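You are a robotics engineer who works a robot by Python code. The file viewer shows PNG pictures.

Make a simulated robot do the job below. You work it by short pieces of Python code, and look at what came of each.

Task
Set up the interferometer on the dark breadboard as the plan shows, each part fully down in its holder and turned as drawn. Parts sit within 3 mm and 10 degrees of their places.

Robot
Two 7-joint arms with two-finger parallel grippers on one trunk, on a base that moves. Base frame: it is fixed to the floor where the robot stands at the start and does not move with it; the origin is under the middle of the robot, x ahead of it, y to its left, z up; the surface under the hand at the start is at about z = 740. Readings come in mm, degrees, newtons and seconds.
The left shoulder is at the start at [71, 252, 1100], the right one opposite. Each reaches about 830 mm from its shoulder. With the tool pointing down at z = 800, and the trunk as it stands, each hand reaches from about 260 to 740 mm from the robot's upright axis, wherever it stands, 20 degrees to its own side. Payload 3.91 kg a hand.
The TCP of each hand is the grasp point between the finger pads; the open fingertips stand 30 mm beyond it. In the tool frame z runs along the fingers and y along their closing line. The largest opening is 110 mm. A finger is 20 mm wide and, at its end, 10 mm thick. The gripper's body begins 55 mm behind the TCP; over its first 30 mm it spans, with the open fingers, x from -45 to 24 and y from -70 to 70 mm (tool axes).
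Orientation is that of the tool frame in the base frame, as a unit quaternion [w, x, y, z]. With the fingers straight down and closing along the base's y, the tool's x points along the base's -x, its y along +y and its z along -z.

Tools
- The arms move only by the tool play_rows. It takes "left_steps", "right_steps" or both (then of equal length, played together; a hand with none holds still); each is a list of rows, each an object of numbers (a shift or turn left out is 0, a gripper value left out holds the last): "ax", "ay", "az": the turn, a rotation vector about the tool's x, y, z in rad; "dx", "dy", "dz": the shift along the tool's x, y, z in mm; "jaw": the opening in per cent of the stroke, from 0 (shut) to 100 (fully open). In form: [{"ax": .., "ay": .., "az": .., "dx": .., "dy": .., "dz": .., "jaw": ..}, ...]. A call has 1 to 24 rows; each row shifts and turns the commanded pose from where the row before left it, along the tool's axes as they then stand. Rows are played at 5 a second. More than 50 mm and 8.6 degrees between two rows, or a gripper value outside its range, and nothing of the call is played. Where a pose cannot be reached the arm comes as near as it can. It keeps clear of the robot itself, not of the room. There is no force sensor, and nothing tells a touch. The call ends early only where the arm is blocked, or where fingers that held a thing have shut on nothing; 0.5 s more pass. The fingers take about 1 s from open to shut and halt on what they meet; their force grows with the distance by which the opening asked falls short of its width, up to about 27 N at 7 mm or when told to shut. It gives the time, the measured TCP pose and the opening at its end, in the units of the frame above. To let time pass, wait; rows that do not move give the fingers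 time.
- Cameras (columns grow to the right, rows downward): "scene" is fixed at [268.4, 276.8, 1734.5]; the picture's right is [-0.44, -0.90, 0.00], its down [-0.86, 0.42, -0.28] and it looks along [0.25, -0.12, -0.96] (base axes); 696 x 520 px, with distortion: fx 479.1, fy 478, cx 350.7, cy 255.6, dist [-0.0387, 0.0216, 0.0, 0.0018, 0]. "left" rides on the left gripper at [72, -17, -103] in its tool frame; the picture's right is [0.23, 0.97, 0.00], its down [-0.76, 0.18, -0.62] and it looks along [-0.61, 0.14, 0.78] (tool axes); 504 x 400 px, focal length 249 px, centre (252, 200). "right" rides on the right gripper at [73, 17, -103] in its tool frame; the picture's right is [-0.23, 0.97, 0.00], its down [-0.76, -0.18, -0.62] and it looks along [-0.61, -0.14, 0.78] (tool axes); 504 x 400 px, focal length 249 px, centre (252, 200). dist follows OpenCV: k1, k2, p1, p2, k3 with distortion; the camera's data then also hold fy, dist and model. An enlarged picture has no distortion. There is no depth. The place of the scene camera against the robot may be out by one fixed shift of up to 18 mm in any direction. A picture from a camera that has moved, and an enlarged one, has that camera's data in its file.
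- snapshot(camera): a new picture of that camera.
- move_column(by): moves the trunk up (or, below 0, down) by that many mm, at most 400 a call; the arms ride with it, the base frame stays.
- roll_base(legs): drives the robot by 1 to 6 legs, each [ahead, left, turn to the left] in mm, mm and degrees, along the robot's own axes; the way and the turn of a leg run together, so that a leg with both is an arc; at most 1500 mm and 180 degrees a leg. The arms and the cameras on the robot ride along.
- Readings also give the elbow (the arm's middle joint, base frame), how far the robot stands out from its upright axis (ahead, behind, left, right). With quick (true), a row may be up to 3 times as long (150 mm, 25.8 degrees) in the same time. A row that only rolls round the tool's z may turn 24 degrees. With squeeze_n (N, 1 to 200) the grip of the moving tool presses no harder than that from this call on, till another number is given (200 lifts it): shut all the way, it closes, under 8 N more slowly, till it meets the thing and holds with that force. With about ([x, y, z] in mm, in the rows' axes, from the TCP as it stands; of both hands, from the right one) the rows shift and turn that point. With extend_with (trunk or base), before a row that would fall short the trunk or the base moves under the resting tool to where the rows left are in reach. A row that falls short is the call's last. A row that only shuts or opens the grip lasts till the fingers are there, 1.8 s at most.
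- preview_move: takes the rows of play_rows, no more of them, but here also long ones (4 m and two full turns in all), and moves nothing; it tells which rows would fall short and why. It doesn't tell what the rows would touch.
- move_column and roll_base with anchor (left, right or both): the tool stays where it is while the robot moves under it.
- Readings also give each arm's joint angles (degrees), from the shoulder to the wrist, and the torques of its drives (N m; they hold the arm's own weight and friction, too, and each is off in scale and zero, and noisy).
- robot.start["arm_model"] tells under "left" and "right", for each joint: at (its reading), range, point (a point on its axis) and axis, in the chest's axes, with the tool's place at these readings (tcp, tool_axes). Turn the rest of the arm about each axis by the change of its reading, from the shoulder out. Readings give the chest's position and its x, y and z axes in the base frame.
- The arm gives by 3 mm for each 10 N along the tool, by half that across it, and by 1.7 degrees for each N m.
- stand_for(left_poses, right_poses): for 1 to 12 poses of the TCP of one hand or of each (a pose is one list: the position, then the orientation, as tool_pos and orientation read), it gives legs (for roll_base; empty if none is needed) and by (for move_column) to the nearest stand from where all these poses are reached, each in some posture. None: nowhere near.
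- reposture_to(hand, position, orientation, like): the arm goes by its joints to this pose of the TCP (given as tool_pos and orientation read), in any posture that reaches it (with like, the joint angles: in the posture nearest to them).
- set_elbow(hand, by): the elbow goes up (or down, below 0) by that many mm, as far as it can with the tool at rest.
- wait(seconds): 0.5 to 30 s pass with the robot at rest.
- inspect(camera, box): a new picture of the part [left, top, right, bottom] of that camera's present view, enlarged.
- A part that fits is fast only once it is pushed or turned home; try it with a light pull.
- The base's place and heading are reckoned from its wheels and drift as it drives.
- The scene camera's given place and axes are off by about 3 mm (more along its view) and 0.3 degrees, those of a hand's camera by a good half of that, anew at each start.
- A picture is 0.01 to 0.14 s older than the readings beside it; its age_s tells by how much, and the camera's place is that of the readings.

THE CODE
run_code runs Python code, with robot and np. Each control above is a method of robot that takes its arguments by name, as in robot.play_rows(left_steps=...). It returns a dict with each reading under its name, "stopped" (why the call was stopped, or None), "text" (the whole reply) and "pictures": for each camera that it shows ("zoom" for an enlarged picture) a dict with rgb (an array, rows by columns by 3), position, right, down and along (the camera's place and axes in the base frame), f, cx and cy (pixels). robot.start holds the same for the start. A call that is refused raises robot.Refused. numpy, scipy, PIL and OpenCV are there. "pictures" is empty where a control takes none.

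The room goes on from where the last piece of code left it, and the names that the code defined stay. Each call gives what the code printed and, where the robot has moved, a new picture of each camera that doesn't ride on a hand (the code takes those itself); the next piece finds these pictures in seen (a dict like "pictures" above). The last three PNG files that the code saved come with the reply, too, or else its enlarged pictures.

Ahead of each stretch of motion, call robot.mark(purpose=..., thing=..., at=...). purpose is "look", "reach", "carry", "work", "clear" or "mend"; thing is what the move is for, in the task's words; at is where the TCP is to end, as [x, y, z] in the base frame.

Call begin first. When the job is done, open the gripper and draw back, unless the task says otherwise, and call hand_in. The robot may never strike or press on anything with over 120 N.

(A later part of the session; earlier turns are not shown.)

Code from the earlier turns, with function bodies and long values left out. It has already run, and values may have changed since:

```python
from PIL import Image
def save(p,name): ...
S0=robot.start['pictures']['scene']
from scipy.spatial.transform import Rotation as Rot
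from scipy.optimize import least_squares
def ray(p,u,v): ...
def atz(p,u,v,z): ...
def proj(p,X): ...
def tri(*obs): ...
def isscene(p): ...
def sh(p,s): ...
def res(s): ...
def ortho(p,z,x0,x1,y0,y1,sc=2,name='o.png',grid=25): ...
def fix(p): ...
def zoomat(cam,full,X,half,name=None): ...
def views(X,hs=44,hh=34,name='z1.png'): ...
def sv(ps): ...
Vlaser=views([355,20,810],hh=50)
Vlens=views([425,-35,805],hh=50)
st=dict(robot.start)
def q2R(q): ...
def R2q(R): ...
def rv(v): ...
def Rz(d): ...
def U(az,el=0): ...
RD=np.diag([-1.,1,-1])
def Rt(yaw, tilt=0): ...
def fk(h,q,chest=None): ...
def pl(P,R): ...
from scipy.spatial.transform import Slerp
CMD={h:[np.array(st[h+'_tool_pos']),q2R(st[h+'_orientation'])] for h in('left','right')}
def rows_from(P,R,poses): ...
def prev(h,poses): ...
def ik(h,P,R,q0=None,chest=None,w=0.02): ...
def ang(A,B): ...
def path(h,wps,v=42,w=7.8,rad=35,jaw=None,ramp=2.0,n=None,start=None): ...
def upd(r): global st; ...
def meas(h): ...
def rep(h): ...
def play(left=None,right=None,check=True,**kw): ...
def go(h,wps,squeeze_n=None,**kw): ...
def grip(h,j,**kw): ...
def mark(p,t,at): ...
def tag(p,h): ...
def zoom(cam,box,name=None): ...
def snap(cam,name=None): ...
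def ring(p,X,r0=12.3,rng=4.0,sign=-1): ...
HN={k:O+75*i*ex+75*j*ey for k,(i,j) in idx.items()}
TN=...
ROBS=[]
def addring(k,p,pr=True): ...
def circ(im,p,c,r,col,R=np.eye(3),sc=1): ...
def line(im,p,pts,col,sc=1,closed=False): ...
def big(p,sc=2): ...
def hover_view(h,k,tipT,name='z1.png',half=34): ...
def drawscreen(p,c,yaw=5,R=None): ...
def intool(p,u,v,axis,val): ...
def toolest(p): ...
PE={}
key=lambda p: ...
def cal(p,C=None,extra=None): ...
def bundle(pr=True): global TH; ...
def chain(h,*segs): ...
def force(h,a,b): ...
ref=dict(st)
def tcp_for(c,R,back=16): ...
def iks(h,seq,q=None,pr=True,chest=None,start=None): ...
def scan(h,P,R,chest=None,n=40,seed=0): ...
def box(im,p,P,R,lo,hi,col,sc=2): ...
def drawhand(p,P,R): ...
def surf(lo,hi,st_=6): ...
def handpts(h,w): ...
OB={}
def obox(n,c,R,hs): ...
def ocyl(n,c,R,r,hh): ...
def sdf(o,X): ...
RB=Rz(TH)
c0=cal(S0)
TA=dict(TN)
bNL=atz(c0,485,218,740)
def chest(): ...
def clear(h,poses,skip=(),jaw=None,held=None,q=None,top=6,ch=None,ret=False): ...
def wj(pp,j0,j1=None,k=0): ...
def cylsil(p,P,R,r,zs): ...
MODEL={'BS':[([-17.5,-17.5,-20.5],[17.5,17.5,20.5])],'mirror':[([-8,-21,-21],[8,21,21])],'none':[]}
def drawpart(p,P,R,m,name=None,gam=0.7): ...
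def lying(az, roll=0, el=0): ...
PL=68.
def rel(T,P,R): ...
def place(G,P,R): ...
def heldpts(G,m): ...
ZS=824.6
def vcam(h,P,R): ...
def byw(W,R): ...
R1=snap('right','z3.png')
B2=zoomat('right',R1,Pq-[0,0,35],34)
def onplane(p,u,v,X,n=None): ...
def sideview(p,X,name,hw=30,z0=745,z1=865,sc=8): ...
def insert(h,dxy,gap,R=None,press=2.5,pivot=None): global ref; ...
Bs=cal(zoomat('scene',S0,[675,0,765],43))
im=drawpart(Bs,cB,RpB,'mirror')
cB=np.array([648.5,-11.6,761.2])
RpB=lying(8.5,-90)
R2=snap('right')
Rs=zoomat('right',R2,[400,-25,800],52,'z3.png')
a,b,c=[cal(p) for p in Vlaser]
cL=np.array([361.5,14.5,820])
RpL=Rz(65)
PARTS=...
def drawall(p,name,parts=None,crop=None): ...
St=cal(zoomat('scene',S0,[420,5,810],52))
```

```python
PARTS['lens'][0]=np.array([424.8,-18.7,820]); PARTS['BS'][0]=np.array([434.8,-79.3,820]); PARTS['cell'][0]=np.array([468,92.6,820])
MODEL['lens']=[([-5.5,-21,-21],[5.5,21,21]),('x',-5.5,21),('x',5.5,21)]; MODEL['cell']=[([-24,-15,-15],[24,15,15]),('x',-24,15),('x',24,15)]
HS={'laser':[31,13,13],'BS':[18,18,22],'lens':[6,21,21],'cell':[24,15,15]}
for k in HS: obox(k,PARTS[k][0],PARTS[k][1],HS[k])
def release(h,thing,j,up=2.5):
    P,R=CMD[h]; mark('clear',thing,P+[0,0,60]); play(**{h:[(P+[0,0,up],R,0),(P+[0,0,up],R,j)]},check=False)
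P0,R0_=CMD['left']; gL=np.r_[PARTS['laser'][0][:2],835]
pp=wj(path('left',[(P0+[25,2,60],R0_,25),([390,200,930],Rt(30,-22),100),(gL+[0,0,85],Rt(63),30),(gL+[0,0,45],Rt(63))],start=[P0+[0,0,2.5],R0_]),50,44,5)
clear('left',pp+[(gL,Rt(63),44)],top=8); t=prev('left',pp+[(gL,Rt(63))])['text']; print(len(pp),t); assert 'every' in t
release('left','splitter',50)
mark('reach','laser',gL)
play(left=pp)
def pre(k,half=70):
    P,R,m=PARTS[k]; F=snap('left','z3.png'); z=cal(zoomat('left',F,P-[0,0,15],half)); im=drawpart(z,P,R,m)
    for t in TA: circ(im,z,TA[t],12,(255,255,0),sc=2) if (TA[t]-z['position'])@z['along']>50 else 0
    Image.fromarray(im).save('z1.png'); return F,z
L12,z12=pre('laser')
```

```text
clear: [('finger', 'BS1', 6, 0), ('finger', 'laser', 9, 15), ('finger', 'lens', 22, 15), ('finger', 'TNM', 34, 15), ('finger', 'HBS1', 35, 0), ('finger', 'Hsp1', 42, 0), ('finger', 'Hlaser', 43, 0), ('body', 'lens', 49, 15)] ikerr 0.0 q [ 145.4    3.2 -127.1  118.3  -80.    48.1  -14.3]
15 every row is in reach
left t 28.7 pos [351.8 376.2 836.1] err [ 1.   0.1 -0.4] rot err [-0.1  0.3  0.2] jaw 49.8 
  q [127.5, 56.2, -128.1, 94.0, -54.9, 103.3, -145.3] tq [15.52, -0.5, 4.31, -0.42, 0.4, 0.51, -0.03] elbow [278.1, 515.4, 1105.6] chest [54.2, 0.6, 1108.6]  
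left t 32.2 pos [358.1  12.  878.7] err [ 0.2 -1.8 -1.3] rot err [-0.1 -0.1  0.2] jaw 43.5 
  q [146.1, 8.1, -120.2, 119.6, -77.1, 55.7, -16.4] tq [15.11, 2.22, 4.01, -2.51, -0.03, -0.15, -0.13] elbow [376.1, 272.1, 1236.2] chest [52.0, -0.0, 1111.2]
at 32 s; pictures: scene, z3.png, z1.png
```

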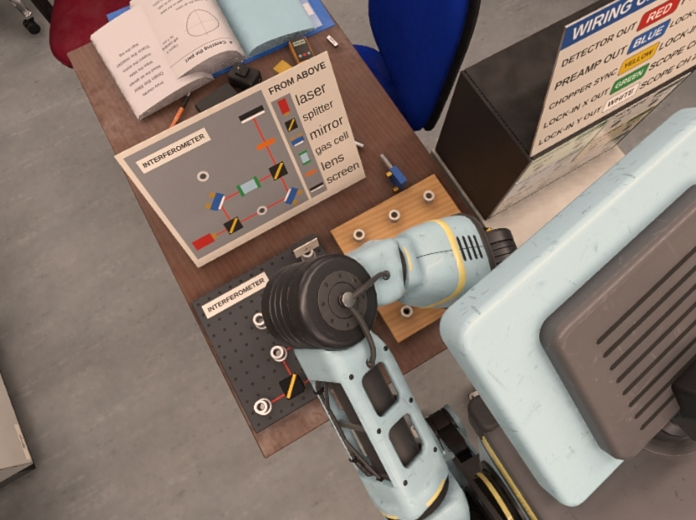

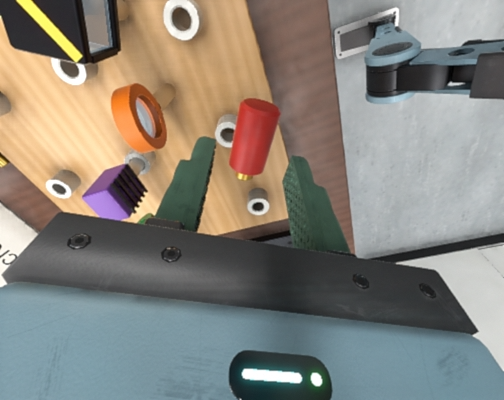

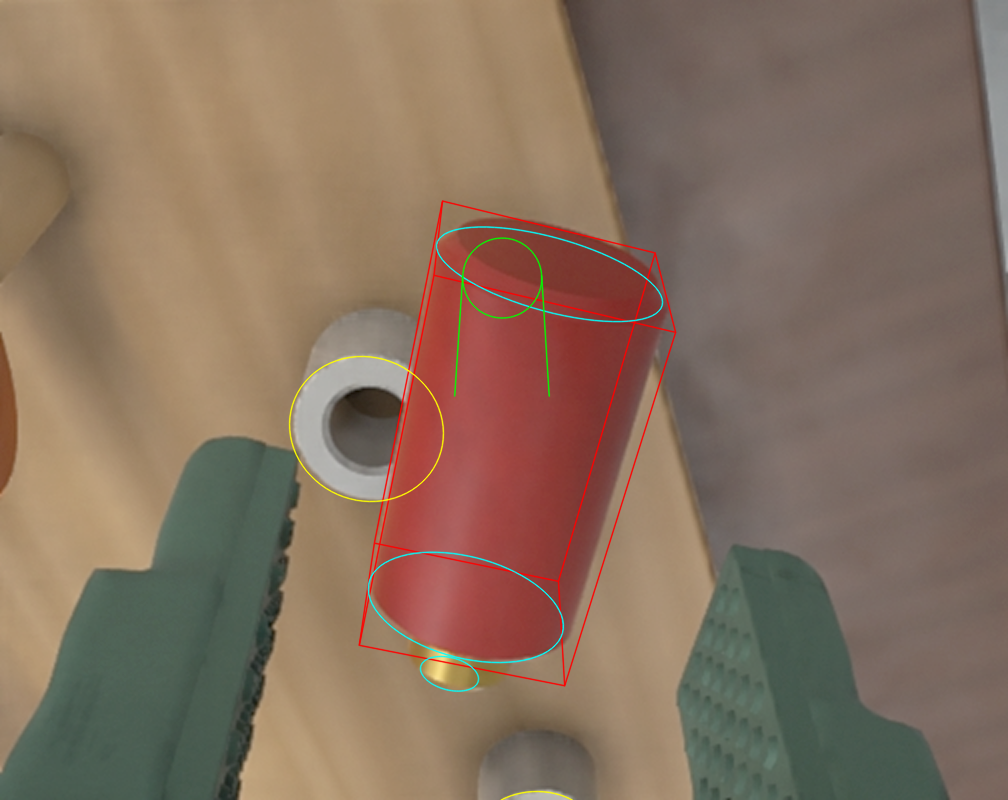

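```python
for k in['NR','NL','FM']: addring(k,zoomat('left',L12,TN[k],34))
bundle(False)
Te=cal(L12)['tool']; err=Te[0]-CMD['left'][0]; print(err)
Lz12=zoomat('left',L12,[428,-45,800],75)
PARTS['laser'][0]=PARTS['laser'][0]+0.5*U(153)
gL=np.r_[PARTS['laser'][0][:2],835]
mark('reach','laser',gL)
play(left=wj(path('left',[(gL-0.7*err,Rt(63))],v=18),44)); grip('left',0)
L13,z13=pre('laser'); GL=rel(z13['tool'],*PARTS['laser'][:2]); print(GL)
sideview(cal(zoomat('right',R2,PARTS['laser'][0]-[0,0,20],40)),PARTS['laser'][0],'z2.png');
```

```text
NR left [390.  -62.  771.2] d [0.6 0.5] 12.15 0.046 True
NL left [376.1 115.7 771.2] d [0.4 2.4] 12.08 0.053 True
FM left [575.2  42.  771.2] d [3.2 1.6] 12.19 0.049 True
cal {'left': array([ 0.48,  0.41,  0.79, -0.15, -0.04,  0.09]), 'right': array([ 1.24, -0.46,  0.33,  0.08,  0.22, -0.07]), 'scene': array([ 2.24, -1.7 ,  2.46,  0.15,  0.08, -0.04])} board [349.17 226.08 788.21   4.45  74.99 771.49] rms 0.28623372194520585 
E 
[ 0.  -1.1  0.1]
left t 33.4 pos [358.5  15.7 835.2] err [1.1 0.9 0.3] rot err [0.  0.  0.2] jaw 43.5 
  q [142.0, 5.4, -124.9, 118.4, -83.2, 51.6, -13.3] tq [15.98, 2.07, 3.91, -1.77, -0.09, -0.1, -0.03] elbow [386.7, 257.8, 1213.4] chest [53.9, 0.5, 1111.7]  
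left t 34.2 pos [358.6  15.6 835.3] err [1.2 0.8 0.4] rot err [-0.1 -0.1  0.2] jaw 26.0 
  q [142.0, 5.4, -124.9, 118.5, -83.2, 51.6, -13.2] tq [15.98, 2.06, 3.93, -1.73, -0.03, -0.09, -0.07] elbow [386.7, 257.8, 1213.4] chest [53.9, 0.5, 1111.7]  
(array([ 1.2, -0.8, 15.4]), array([[-1., -0., -0.],
       [-0.,  1., -0.],
       [ 0., -0., -1.]]))
right of picture = [0.99, -0.15, 0.0] centre col 240 px/mm 8
at 34 s; pictures: scene, z3.png, z1.png, z2.png
```

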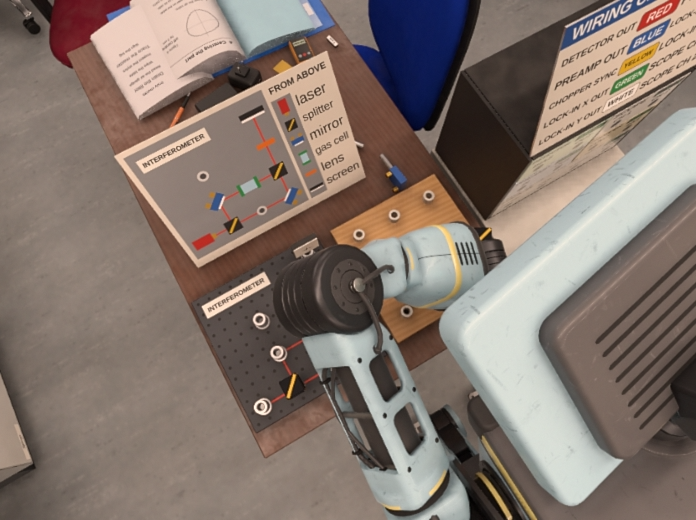

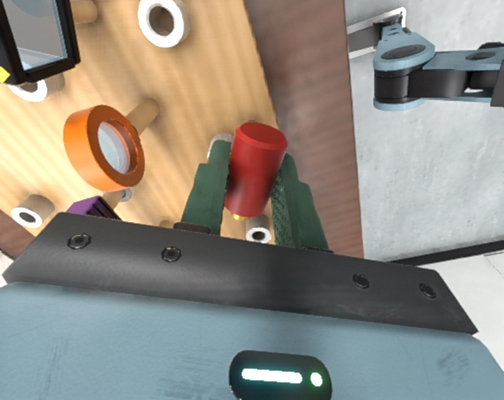

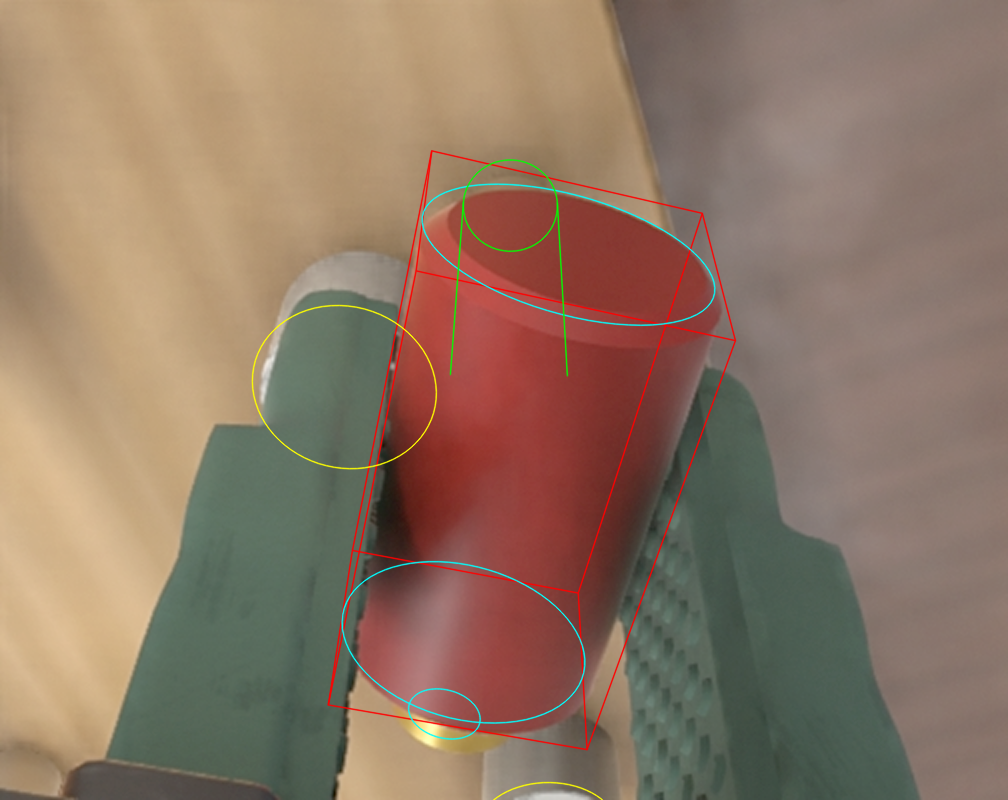

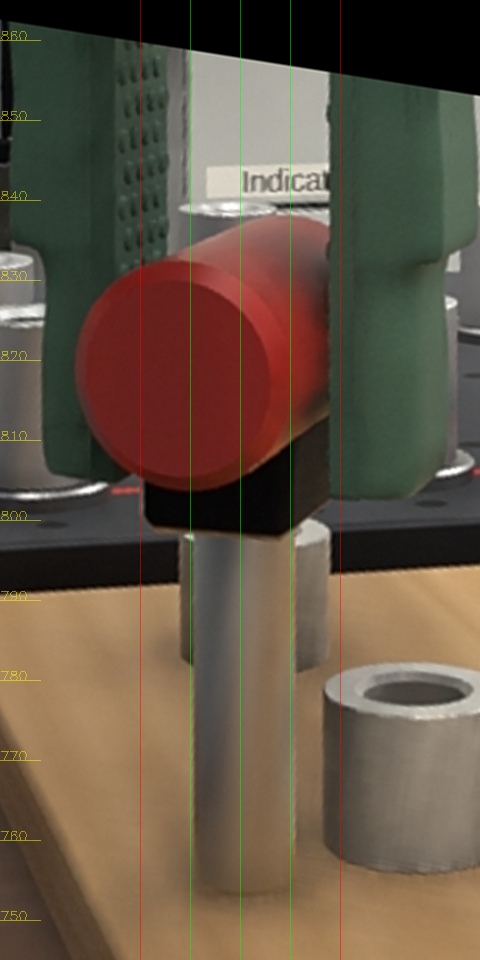

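```python
def locate(F,names=None,keep=True):
    h=F['hand']; c=cal(F); HT={**HN,**TA,**TN}; ob=[]
    for k in names or [k for k in HT if k not in FULL]:
        X=HT[k]
        if (X-c['position'])@c['along']<60: continue
        u,v=proj(c,X)
        if not(15<u<490 and 15<v<245): continue
        z=zoomat(h,F,X,34); zc=cal(z); cc,r,e=ring(zc,X,12.45 if k in HN else 12.0,2.5)
        if e<0.12 and abs(r-(12.45 if k in HN else 12.0))<0.3: ob.append((k,z,proj(zc,cc)))
    def f(e):
        out=list(e/[.7,.7,.7,.1,.1,.1])
        for k,z,uv in ob:
            o,d=ray(cal(z,None,e),*uv); v=HT[k]-o; out+=list((v-d*(v@d))/.2)
        return np.array(out)
    s=least_squares(f,np.zeros(6),loss='soft_l1',f_scale=2); PE[key(F)]=s.x
    if keep: ROBS.extend([o for o in ob if o[0] in HN or o[0] in TN])
    T=cal(F)['tool']
    with np.printoptions(precision=2): print('located by',[o[0] for o in ob],s.x,'rms',np.sqrt(np.mean(s.fun**2)).round(2),'true-cmd',T[0]-CMD[h][0])
    return T
FULL={'screen','BS1','MM'}
T13=locate(L13); GL=rel(T13,*PARTS['laser'][:2]); print(GL[0])
GL=(np.array([-0.3,0,15.2]),RD.T.copy())
def carry_top(k,hk,G,azp,yaw0,yaw1,thing,zc=955,via=None,gap=8,dry=False):
    P0,R0=CMD['left']; Tt=place(G,np.r_[HN[hk][:2],ZS],Rz(azp)); a=np.r_[P0[:2],zc]; b=np.r_[Tt[0][:2],zc]
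    assert ang(Tt[1],Rt(yaw1))<4
    up=[(P0+[0,0,d],R0,0) for d in(4,)]
    wp=[(a,R0,45)]+[(a+(b-a)*f if via is None else np.r_[via[i],zc],Rt(yaw0+(yaw1-yaw0)*f),100) for i,f in enumerate((1/3,2/3))]+[(b,Tt[1],45),(Tt[0]+[0,0,31.4+gap],Tt[1])]
    pp=up+wj(path('left',wp,start=[up[-1][0],R0],v=44,w=8.3),0)
    o,q,e=clear('left',pp,skip=(k,),jaw=st['left_gripper_width'],held=heldpts(G,PARTS[k][2]),top=8,ret=True); print(len(pp),[(g,kk,round(d),n) for (g,kk),(d,n) in o],e,q)
    t=prev('left',pp[::2]+[Tt])['text']; print(t)
    if dry or 'every' not in t or o[0][1][0]<3: return None
    mark('carry',thing,Tt[0]); play(left=pp); OB.pop(k); return Tt
def hover(hk,G,m,half=70):
    F=snap('left'); T=locate(F); Pq,Rq=T[0]+T[1]@G[0],T[1]@G[1]; tip=Pq-Rq[:,2]*PL
    with np.printoptions(precision=2): print('tip-holder',tip-HN[hk],'lean',np.degrees(Rq[:2,2]))
    z=cal(zoomat('left',F,Pq-[0,0,25],half)); im=drawpart(z,Pq,Rq,m); circ(im,z,HN[hk],12.5,(255,255,0),sc=2); circ(im,z,HN[hk]-[0,0,33],16,(255,255,0),sc=2); Image.fromarray(im).save('z1.png')
    Rr=snap('right'); sideview(cal(zoomat('right',Rr,HN[hk]+[0,0,25],34)),HN[hk],'z2.png',z1=885,sc=7)
    return F,z
Tt=carry_top('laser','laser',GL,TH+270,63,TH+270,'laser',zc=950)
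if Tt: L14,z14=hover('laser',GL,'laser')
```

```text
located by ['NR', 'MR', 'FM'] [ 0.33 -1.38 -0.43 -0.03  0.04 -0.  ] rms 0.58 true-cmd [ 0.16 -0.71  0.04]
[ 0.1  0.1 15. ]
33 [('held', 'tray', 4, 0), ('held', 'TNM', 7, 0), ('held', 'Hlaser', 8, 32), ('held', 'table', 16, 0), ('held', 'BS1', 20, 24), ('finger', 'lens', 32, 0), ('finger', 'TNM', 38, 0), ('held', 'board', 44, 32)] 0.0018080248498427759 [ 164.8  101.8 -136.4  129.3  -97.6   93.8  125.3]
every row is in reach
left t 41.7 pos [332.6 451.5 879.5] err [0.9 0.8 0.3] rot err [-0.1  0.2 -0.2] jaw 26.0 
  q [141.8, 98.5, -116.4, 129.1, -95.2, 88.6, 125.7] tq [6.98, -4.44, 5.23, 0.79, 0.07, 0.05, -0.04] elbow [54.5, 583.5, 1077.8] chest [54.1, -0.1, 1110.9]  
located by ['laser', 'sp2'] [ 0.38  1.33 -0.78  0.05  0.02  0.03] rms 0.69 true-cmd [ 0.67  0.82 -0.52]
tip-holder [0.26 0.75 7.27] lean [0.29 0.05]
right of picture = [1.0, -0.04, 0.0] centre col 210 px/mm 7
at 42 s; pictures: scene, z1.png, z2.png
```

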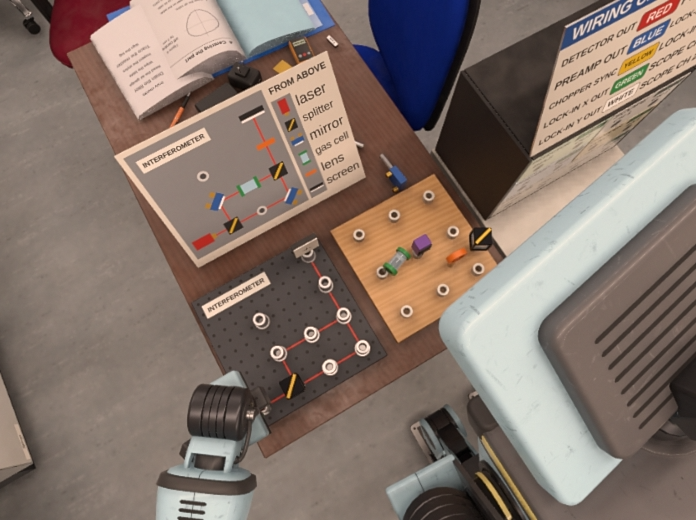

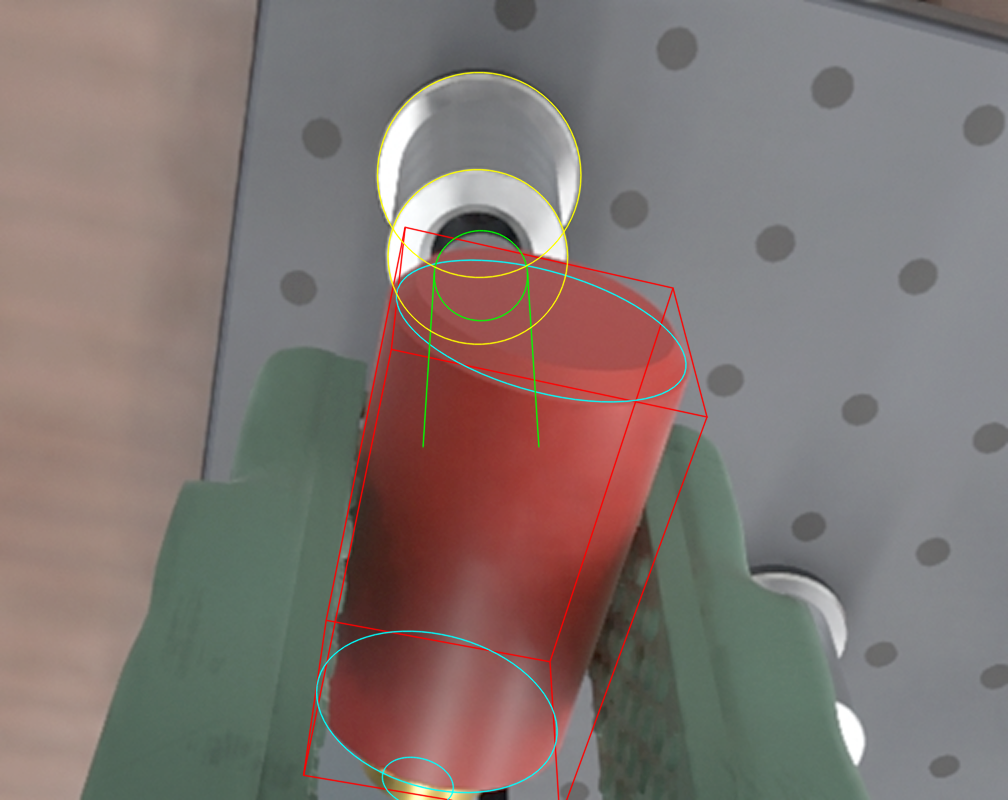

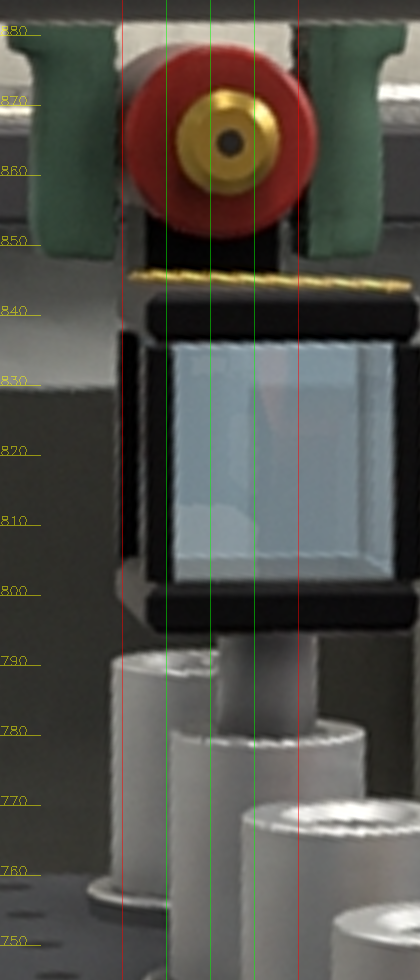

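```python
mark('carry','laser',Tt[0]); insert('left',[-0.3,-0.4],7.4)
obox('laserP',np.r_[HN['laser'][:2],ZS],Rz(TH+270),HS['laser']); FULL.add('laser'); PARTS.pop('laser')
drawall(cal(Lz12),'z1.png')
def plan_reach(k,yaw0,yaw1,zg,j0,j1,zc=925,dz=45):
    P0,R0=CMD['left']; P0=P0+[0,0,2.5]; g=np.r_[PARTS[k][0][:2],zg]; a=np.r_[P0[:2],zc]; b=np.r_[g[:2],zc]
    wp=[(a,R0,35)]+[(a+(b-a)*f,Rt(yaw0+(yaw1-yaw0)*f),100) for f in(1/3,2/3)]+[(b,Rt(yaw1),35),(g+[0,0,dz],Rt(yaw1))]
    pp=wj(path('left',wp,start=[P0,R0],v=45,w=8.3),j0,j1,4)
    clear('left',pp+[(g,Rt(yaw1),j1)],top=8); t=prev('left',pp[::2]+[(g,Rt(yaw1))])['text']; print(len(pp),t); return pp,g
pp,g=plan_reach('BS',TH+270,244,838,42,52,dz=50)
```

```text
left t 43.6 pos [331.3 449.6 839.7] err [-0.1 -0.7  1.8] rot err [-0.1  0.2 -0.2] jaw 26.0 
  q [136.9, 97.3, -120.0, 127.9, -99.6, 81.3, 126.2] tq [5.17, -4.5, 3.98, 0.44, -0.09, -0.33, -0.03] elbow [56.7, 587.7, 1081.6] chest [53.8, -0.4, 1111.1]  
force [-2.1  0.4  7.1] sank 39.8 expected 38.8
clear: [('finger', 'laserP', 8, 0), ('finger', 'BS', 8, 17), ('body', 'box', 16, 15), ('finger', 'lens', 18, 17), ('body', 'sign', 19, 14), ('wrist', 'sign', 21, 15), ('wrist', 'box', 26, 17), ('finger', 'Hlaser', 34, 0)] ikerr 0.0 q [ 123.5   -1.3 -106.7   89.5  -85.9   73.2  153.6]
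17 every row is in reach
at 44 s; pictures: scene, z1.png
```

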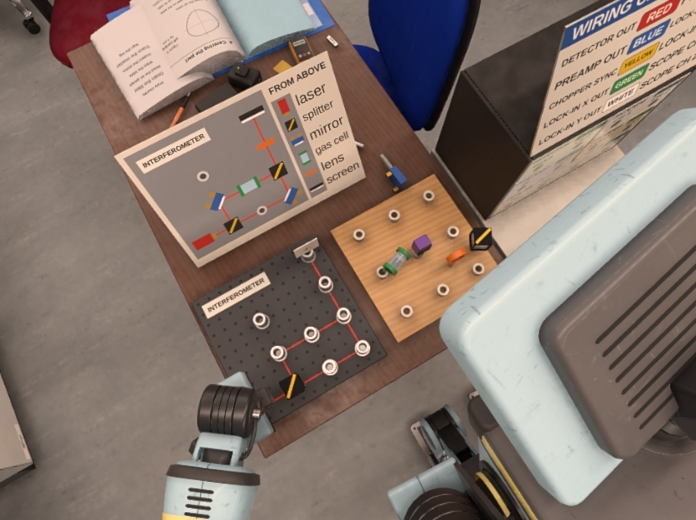

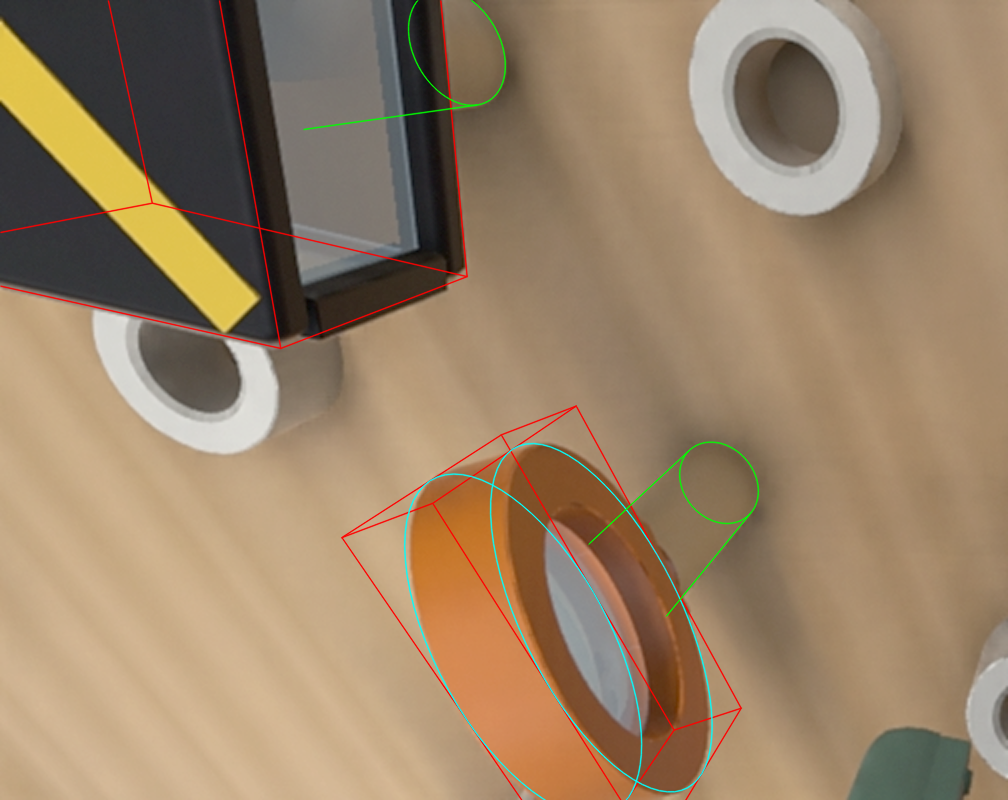

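```python
Rr=snap('right'); zz=cal(zoomat('right',Rr,[487,-144,790],50)); im=big(zz); line(im,zz,[bNL,bNL+[0,0,150]],(255,0,0),2); line(im,zz,[bNL,bNL-100*RB[:,1]],(255,0,0),2); Image.fromarray(im).save('z2.png')
X,e=tri((c0,485,218),(cal(R1),113,121)); print(X,e); assert np.linalg.norm((X-bNL)[:2])<8
release('left','laser',42)
mark('reach','splitter',g); play(left=pp)
L15=snap('left'); locate(L15); L15,z15=pre('BS')
```

```text
[ 484.8 -142.7  740.9] [2.1 2.1]
left t 44.6 pos [332.6 450.3 839.3] err [ 1.2  0.  -1.1] rot err [-0.1  0.2 -0.2] jaw 42.1 
  q [136.9, 97.3, -119.8, 128.0, -99.5, 81.5, 126.3] tq [6.89, -3.26, 5.14, 0.77, 0.02, 0.01, -0.07] elbow [58.6, 584.2, 1080.9] chest [54.1, -0.1, 1111.0]  
left t 48.4 pos [436.6 -78.7 887.9] err [ 1.8  0.6 -0.1] rot err [0.1 0.1 0.2] jaw 52.3 
  q [129.3, -0.9, -104.6, 90.3, -79.8, 75.4, 152.7] tq [18.22, 2.1, 5.69, -1.5, -0.12, -0.11, 0.01] elbow [398.1, 219.0, 1151.5] chest [54.4, 0.2, 1112.5]  
located by ['NR', 'MR', 'FR'] [ 0.17  0.7   0.04  0.03 -0.02 -0.01] rms 0.33 true-cmd [ 0.87 -0.04 -0.01]
at 48 s; pictures: scene, z2.png, z3.png, z1.png
```

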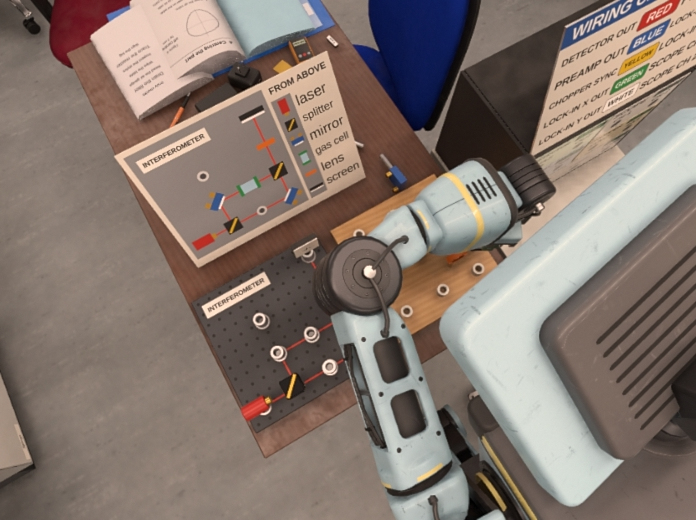

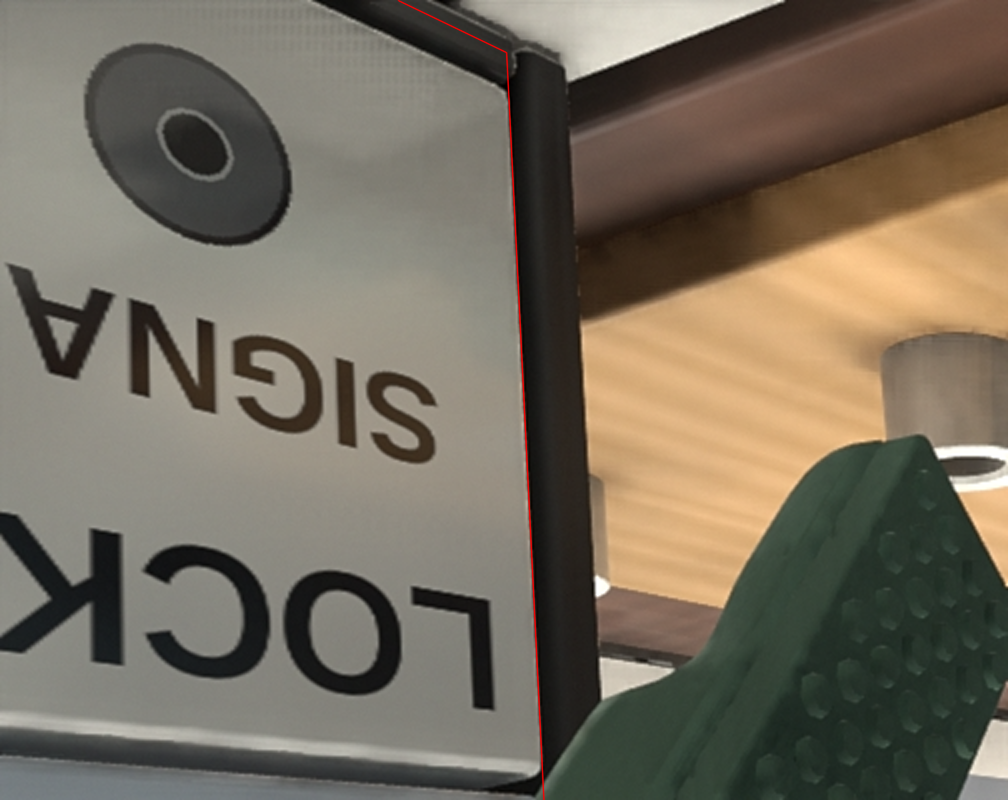

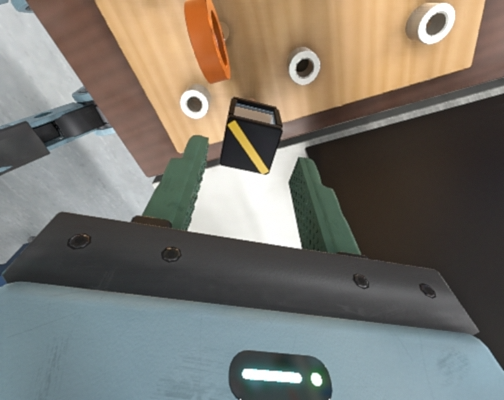

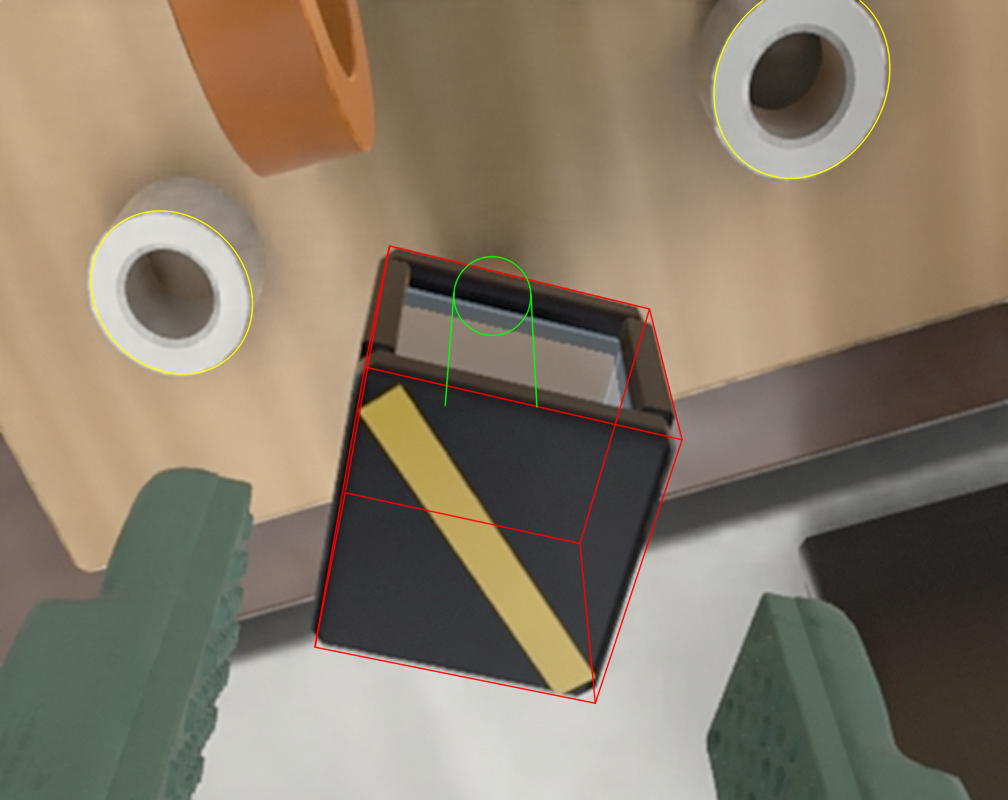

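```python
obox('box',bNL+RB@[100,-247,150],RB,[102,252,152])
PARTS['BS'][0]=PARTS['BS'][0]-0.5*U(334)
g=np.r_[PARTS['BS'][0][:2],829]
mark('reach','splitter',g)
play(left=wj(path('left',[(g-[0.5,0,0],Rt(244))],v=20),52)); grip('left',0)
L16=snap('left'); T16=locate(L16); GS=rel(T16,*PARTS['BS'][:2]); print(GS[0], ang(GS[1],RD@Rz(90)))
assert 33<st['left_gripper_width']<38
GS=(np.array([GS[0][0],0,GS[0][2]]),RD@Rz(90))
Tt=carry_top('BS','BS2',GS,TH,244,TH+270,'splitter',zc=945)
if Tt: L17,z17=hover('BS2',GS,'BS')
```

```text
left t 49.8 pos [434.1 -78.7 829.4] err [0.2 0.4 0.4] rot err [0.1 0.1 0.2] jaw 52.3 
  q [123.8, -2.0, -109.1, 88.8, -85.0, 71.0, 153.4] tq [17.94, 0.19, 5.55, -1.13, -0.02, -0.11, -0.13] elbow [398.1, 212.7, 1114.9] chest [54.4, 0.2, 1112.5]  
left t 50.6 pos [433.8 -79.2 829.4] err [-0.1 -0.1  0.4] rot err [0.2 0.1 0.2] jaw 35.8 
  q [123.8, -2.1, -109.1, 88.8, -85.0, 71.0, 153.4] tq [18.56, 0.33, 5.33, -0.87, -0.01, -0.07, -0.02] elbow [401.3, 208.6, 1119.0] chest [54.4, 0.2, 1112.5]  
located by ['NR', 'MR'] [ 1.33  0.55 -0.66  0.01 -0.02  0.02] rms 0.69 true-cmd [ 1.31  0.52 -0.49]
[-0.8 -0.5  8.5] 0.24340884527611995
14 [('held', 'tray', 4, 0), ('held', 'HBS2', 8, 13), ('body', 'box', 16, 0), ('body', 'sign', 16, 3), ('held', 'table', 16, 0), ('held', 'lens', 17, 0), ('finger', 'lens', 18, 0), ('wrist', 'sign', 22, 0)] 0.001824386768385272 [ 133.5   52.5 -114.1  123.8  -90.2   74.5  164. ]
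every row is in reach
left t 53.8 pos [423.6 233.  874.2] err [-0.3  0.3  1.7] rot err [0.1 0.1 0.2] jaw 35.8 
  q [133.8, 52.4, -114.1, 123.5, -89.7, 74.8, 163.8] tq [15.14, -0.92, 5.65, -0.85, -0.01, -0.13, -0.11] elbow [289.4, 502.0, 1144.7] chest [52.9, -0.7, 1109.9]  
located by ['M1', 'BS2', 'lens', 'FL'] [ 0.73  1.16 -0.72  0.09  0.01  0.04] rms 0.68 true-cmd [0.54 0.99 0.57]
tip-holder [0.4  1.18 8.36] lean [ 0.1  -0.15]
right of picture = [0.98, -0.21, 0.0] centre col 210 px/mm 7
at 54 s; pictures: scene, z1.png, z2.png
```

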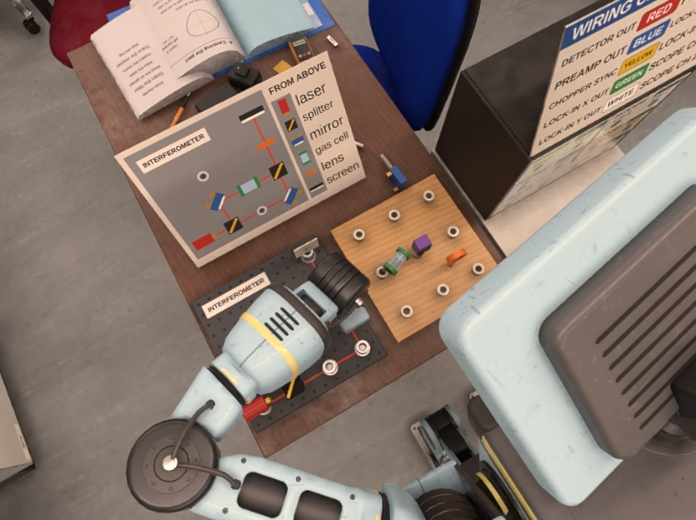

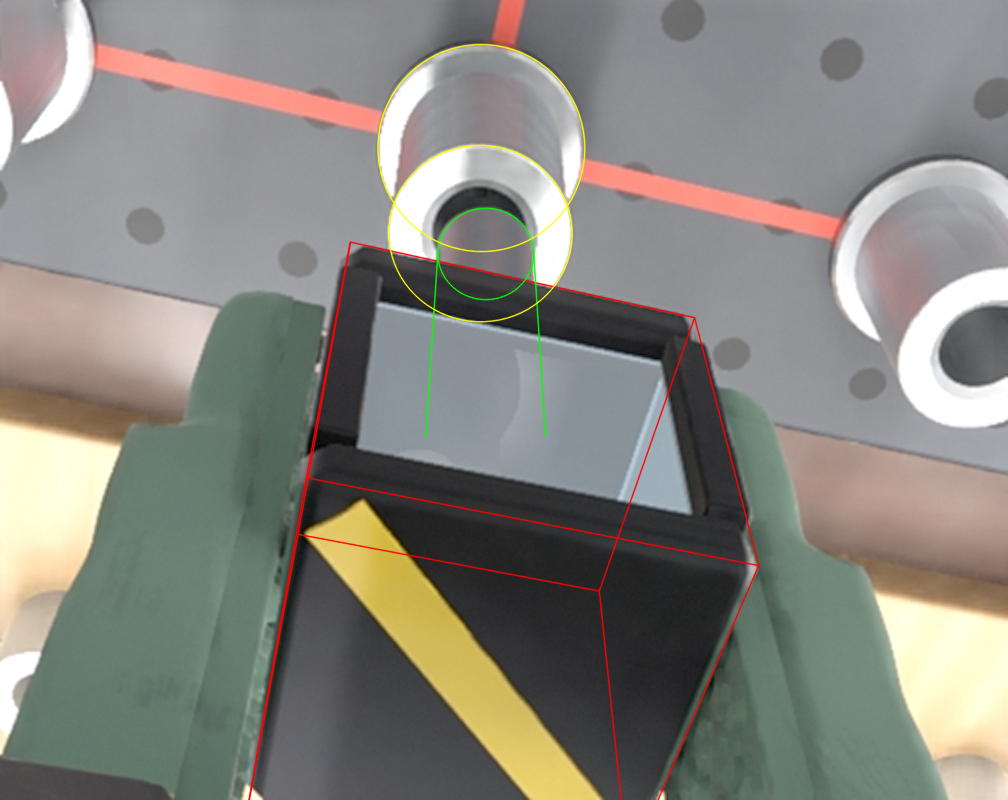

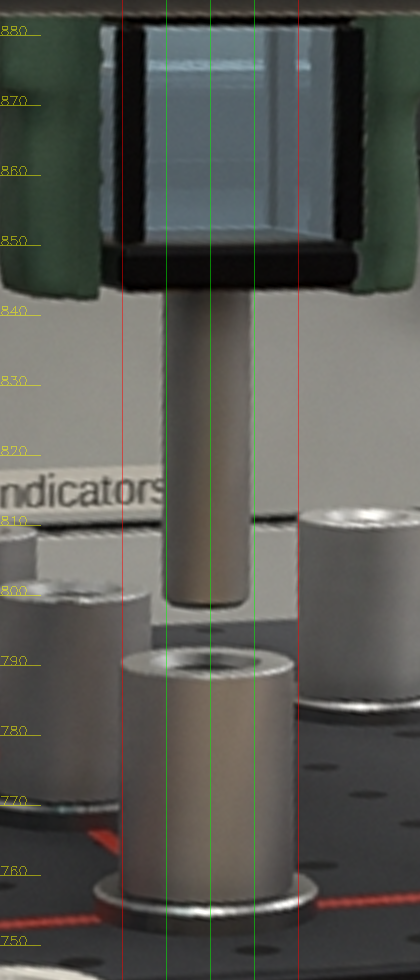

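```python
def seated(gap):
    s=ref['left_tool_pos'][2]-st['left_tool_pos'][2]; assert abs(s-gap-31.4)<2.5,s
mark('carry','splitter',Tt[0]); insert('left',[-0.2,-1.0],8.5); seated(8.5)
obox('BS2',np.r_[HN['BS2'][:2],ZS],RB,HS['BS']); FULL.add('BS2'); PARTS.pop('BS')
PARTS['lens'][0]=np.array([424.6,-19.0,820])
pp,g=plan_reach('lens',TH+270,184,836,50,58,zc=915,dz=50)
release('left','splitter',50)
mark('reach','lens',g); play(left=pp)
L18=snap('left'); locate(L18); L18,z18=pre('lens')
```

```text
left t 55.7 pos [422.7 230.8 834. ] err [-1.  -0.9  3.9] rot err [0.2 0.  0.2] jaw 35.8 
  q [129.9, 50.9, -117.1, 122.1, -94.8, 70.5, 165.1] tq [12.03, -1.82, 3.47, -0.53, -0.18, -0.36, -0.1] elbow [297.4, 492.4, 1130.9] chest [52.0, -0.3, 1111.7]  
force [-0.9  1.2  9.2] sank 40.2 expected 39.9
clear: [('finger', 'BS2', 7, 0), ('finger', 'lens', 8, 16), ('finger', 'purple', 26, 16), ('finger', 'HBS2', 28, 0), ('finger', 'HM1', 37, 0), ('finger', 'Hlens', 38, 0), ('finger', 'TNR', 38, 16), ('finger', 'TNM', 39, 16)] ikerr 0.0 q [ 123.8    8.9 -107.4  101.2  -89.2   72.7   95.5]
16 every row is in reach
left t 56.4 pos [423.2 232.  832. ] err [-0.5  0.3 -0.6] rot err [0.2 0.2 0.2] jaw 49.7 
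  q [129.8, 50.8, -117.1, 122.1, -94.9, 70.5, 165.2] tq [14.79, -0.53, 4.88, 0.0, -0.05, -0.1, -0.03] elbow [297.4, 492.4, 1130.9] chest [52.8, -0.8, 1111.0]  
left t 60.1 pos [424.7 -20.3 886.1] err [ 0.1 -1.3  0.1] rot err [ 0.   0.  -0.1] jaw 57.5 
  q [128.2, 10.0, -103.2, 102.8, -84.2, 76.8, 95.0] tq [17.57, 1.84, 5.89, -1.25, -0.09, -0.16, -0.09] elbow [399.6, 282.8, 1146.0] chest [52.7, -0.8, 1111.3]  
located by ['NL', 'NM', 'NR', 'MR'] [ 1.55  0.89 -0.03  0.03 -0.04 -0.  ] rms 0.66 true-cmd [ 0.99 -0.3   0.54]
at 60 s; pictures: scene, z3.png, z1.png
```

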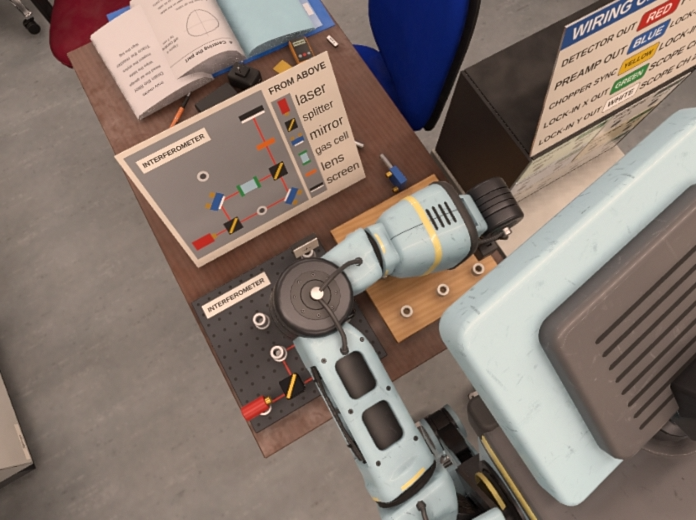

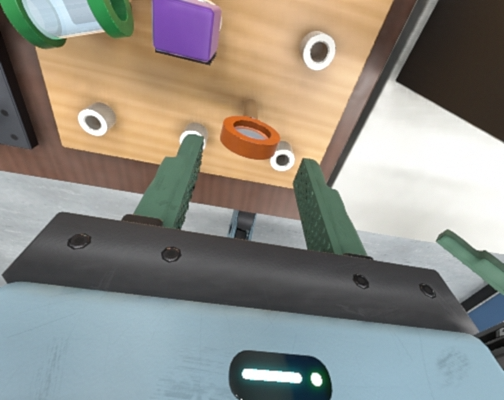

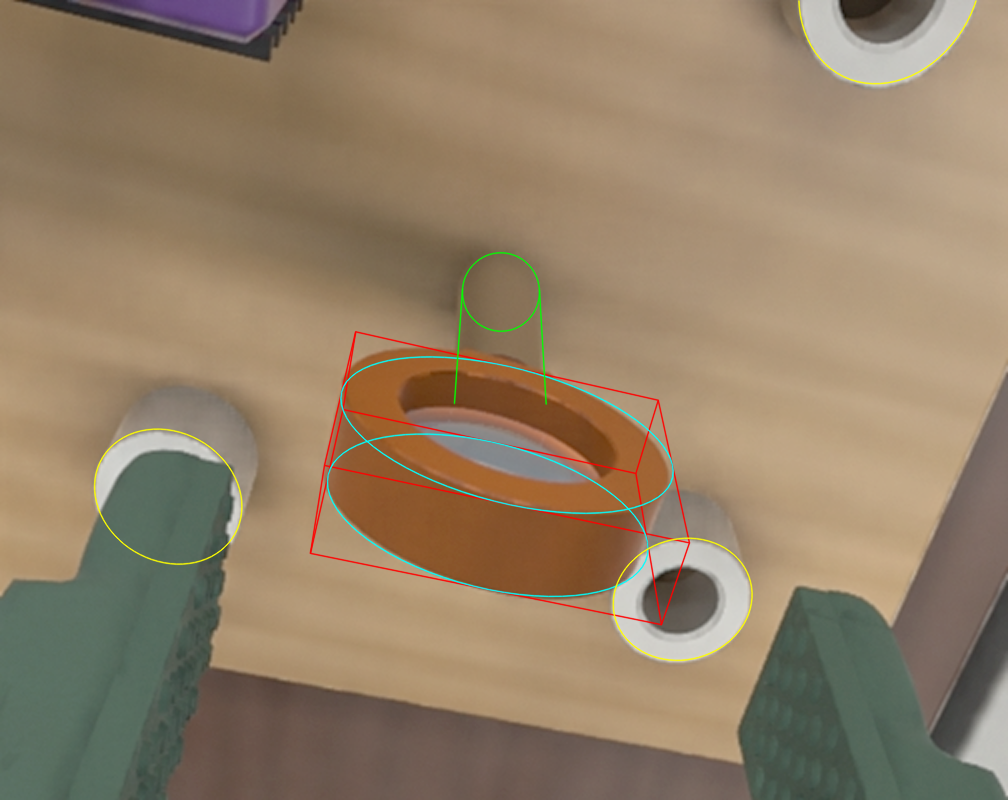

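```python
Zc=zoomat('left',L18,PARTS['cell'][0],60)
PARTS['lens'][0]=np.array([425.1,-19.0,820]); MODEL['lens']=[([-6,-21,-21],[6,21,21]),('x',-6,21),('x',6,21)]
g=np.r_[PARTS['lens'][0][:2],834]
mark('reach','lens',g)
play(left=wj(path('left',[(g-[0.9,0,0],Rt(183.5))],v=20),58)); grip('left',0)
L19=snap('left'); T19=locate(L19); G=rel(T19,*PARTS['lens'][:2]); print(G[0], ang(G[1],RD@Rz(180)))
assert 39<st['left_gripper_width']<44
GLe=(np.array([G[0][0],0,G[0][2]]),RD@Rz(180))
Tt=carry_top('lens','lens',GLe,TH,183.5,TH+180,'lens',zc=958)
if Tt: L20,z20=hover('lens',GLe,'lens')
```

```text
left t 61.4 pos [424.9 -19.9 834. ] err [ 0.7 -0.9  0. ] rot err [-0.1  0.2 -0.1] jaw 57.5 
  q [124.1, 8.7, -108.1, 101.1, -88.8, 72.1, 95.1] tq [17.86, 0.57, 5.88, -0.87, -0.09, -0.13, -0.06] elbow [401.5, 273.9, 1116.5] chest [52.7, -0.8, 1111.5]  
left t 62.7 pos [424.9 -18.6 833.1] err [ 0.7  0.4 -0.9] rot err [-0.1  0.2 -0.1] jaw 41.4 
  q [124.1, 8.8, -108.0, 101.4, -88.9, 72.0, 95.2] tq [17.39, 0.56, 5.94, -1.15, -0.06, -0.01, -0.08] elbow [403.7, 273.4, 1121.2] chest [52.7, -0.8, 1111.5]  
located by ['NL', 'NM', 'MR'] [ 1.94 -0.08  0.28  0.01 -0.02 -0.01] rms 0.74 true-cmd [ 1.15 -0.34 -0.07]
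[-0.2 -0.4 13.9] 0.6147955720489876
13 [('held', 'tray', 4, 0), ('held', 'Hlens', 8, 12), ('held', 'table', 16, 0), ('finger', 'purple', 26, 0), ('held', 'purple', 33, 0), ('held', 'TNR', 35, 0), ('held', 'TNM', 40, 0), ('finger', 'TNR', 41, 0)] 0.0011173009574179068 [ 128.2   47.5 -107.   106.8  -87.5   78.2   62.6]
every row is in reach
left t 65.6 pos [498.4 239.  877. ] err [-0.5  1.3 -0.9] rot err [0. 0. 0.] jaw 41.4 
  q [127.6, 47.8, -105.9, 106.9, -87.8, 78.8, 62.5] tq [17.13, -0.15, 6.36, -0.59, -0.14, -0.16, -0.07] elbow [315.2, 480.9, 1127.8] chest [53.0, -0.7, 1110.5]  
located by ['cell', 'M2', 'lens', 'sp2', 'FL', 'ML'] [ 2.21  0.61 -0.68  0.03 -0.02 -0.  ] rms 0.76 true-cmd [ 1.56  0.89 -0.8 ]
tip-holder [1.59 0.81 6.99] lean [-0.02  0.06]
right of picture = [0.95, -0.32, 0.0] centre col 210 px/mm 7
at 66 s; pictures: scene, z1.png, z2.png
```

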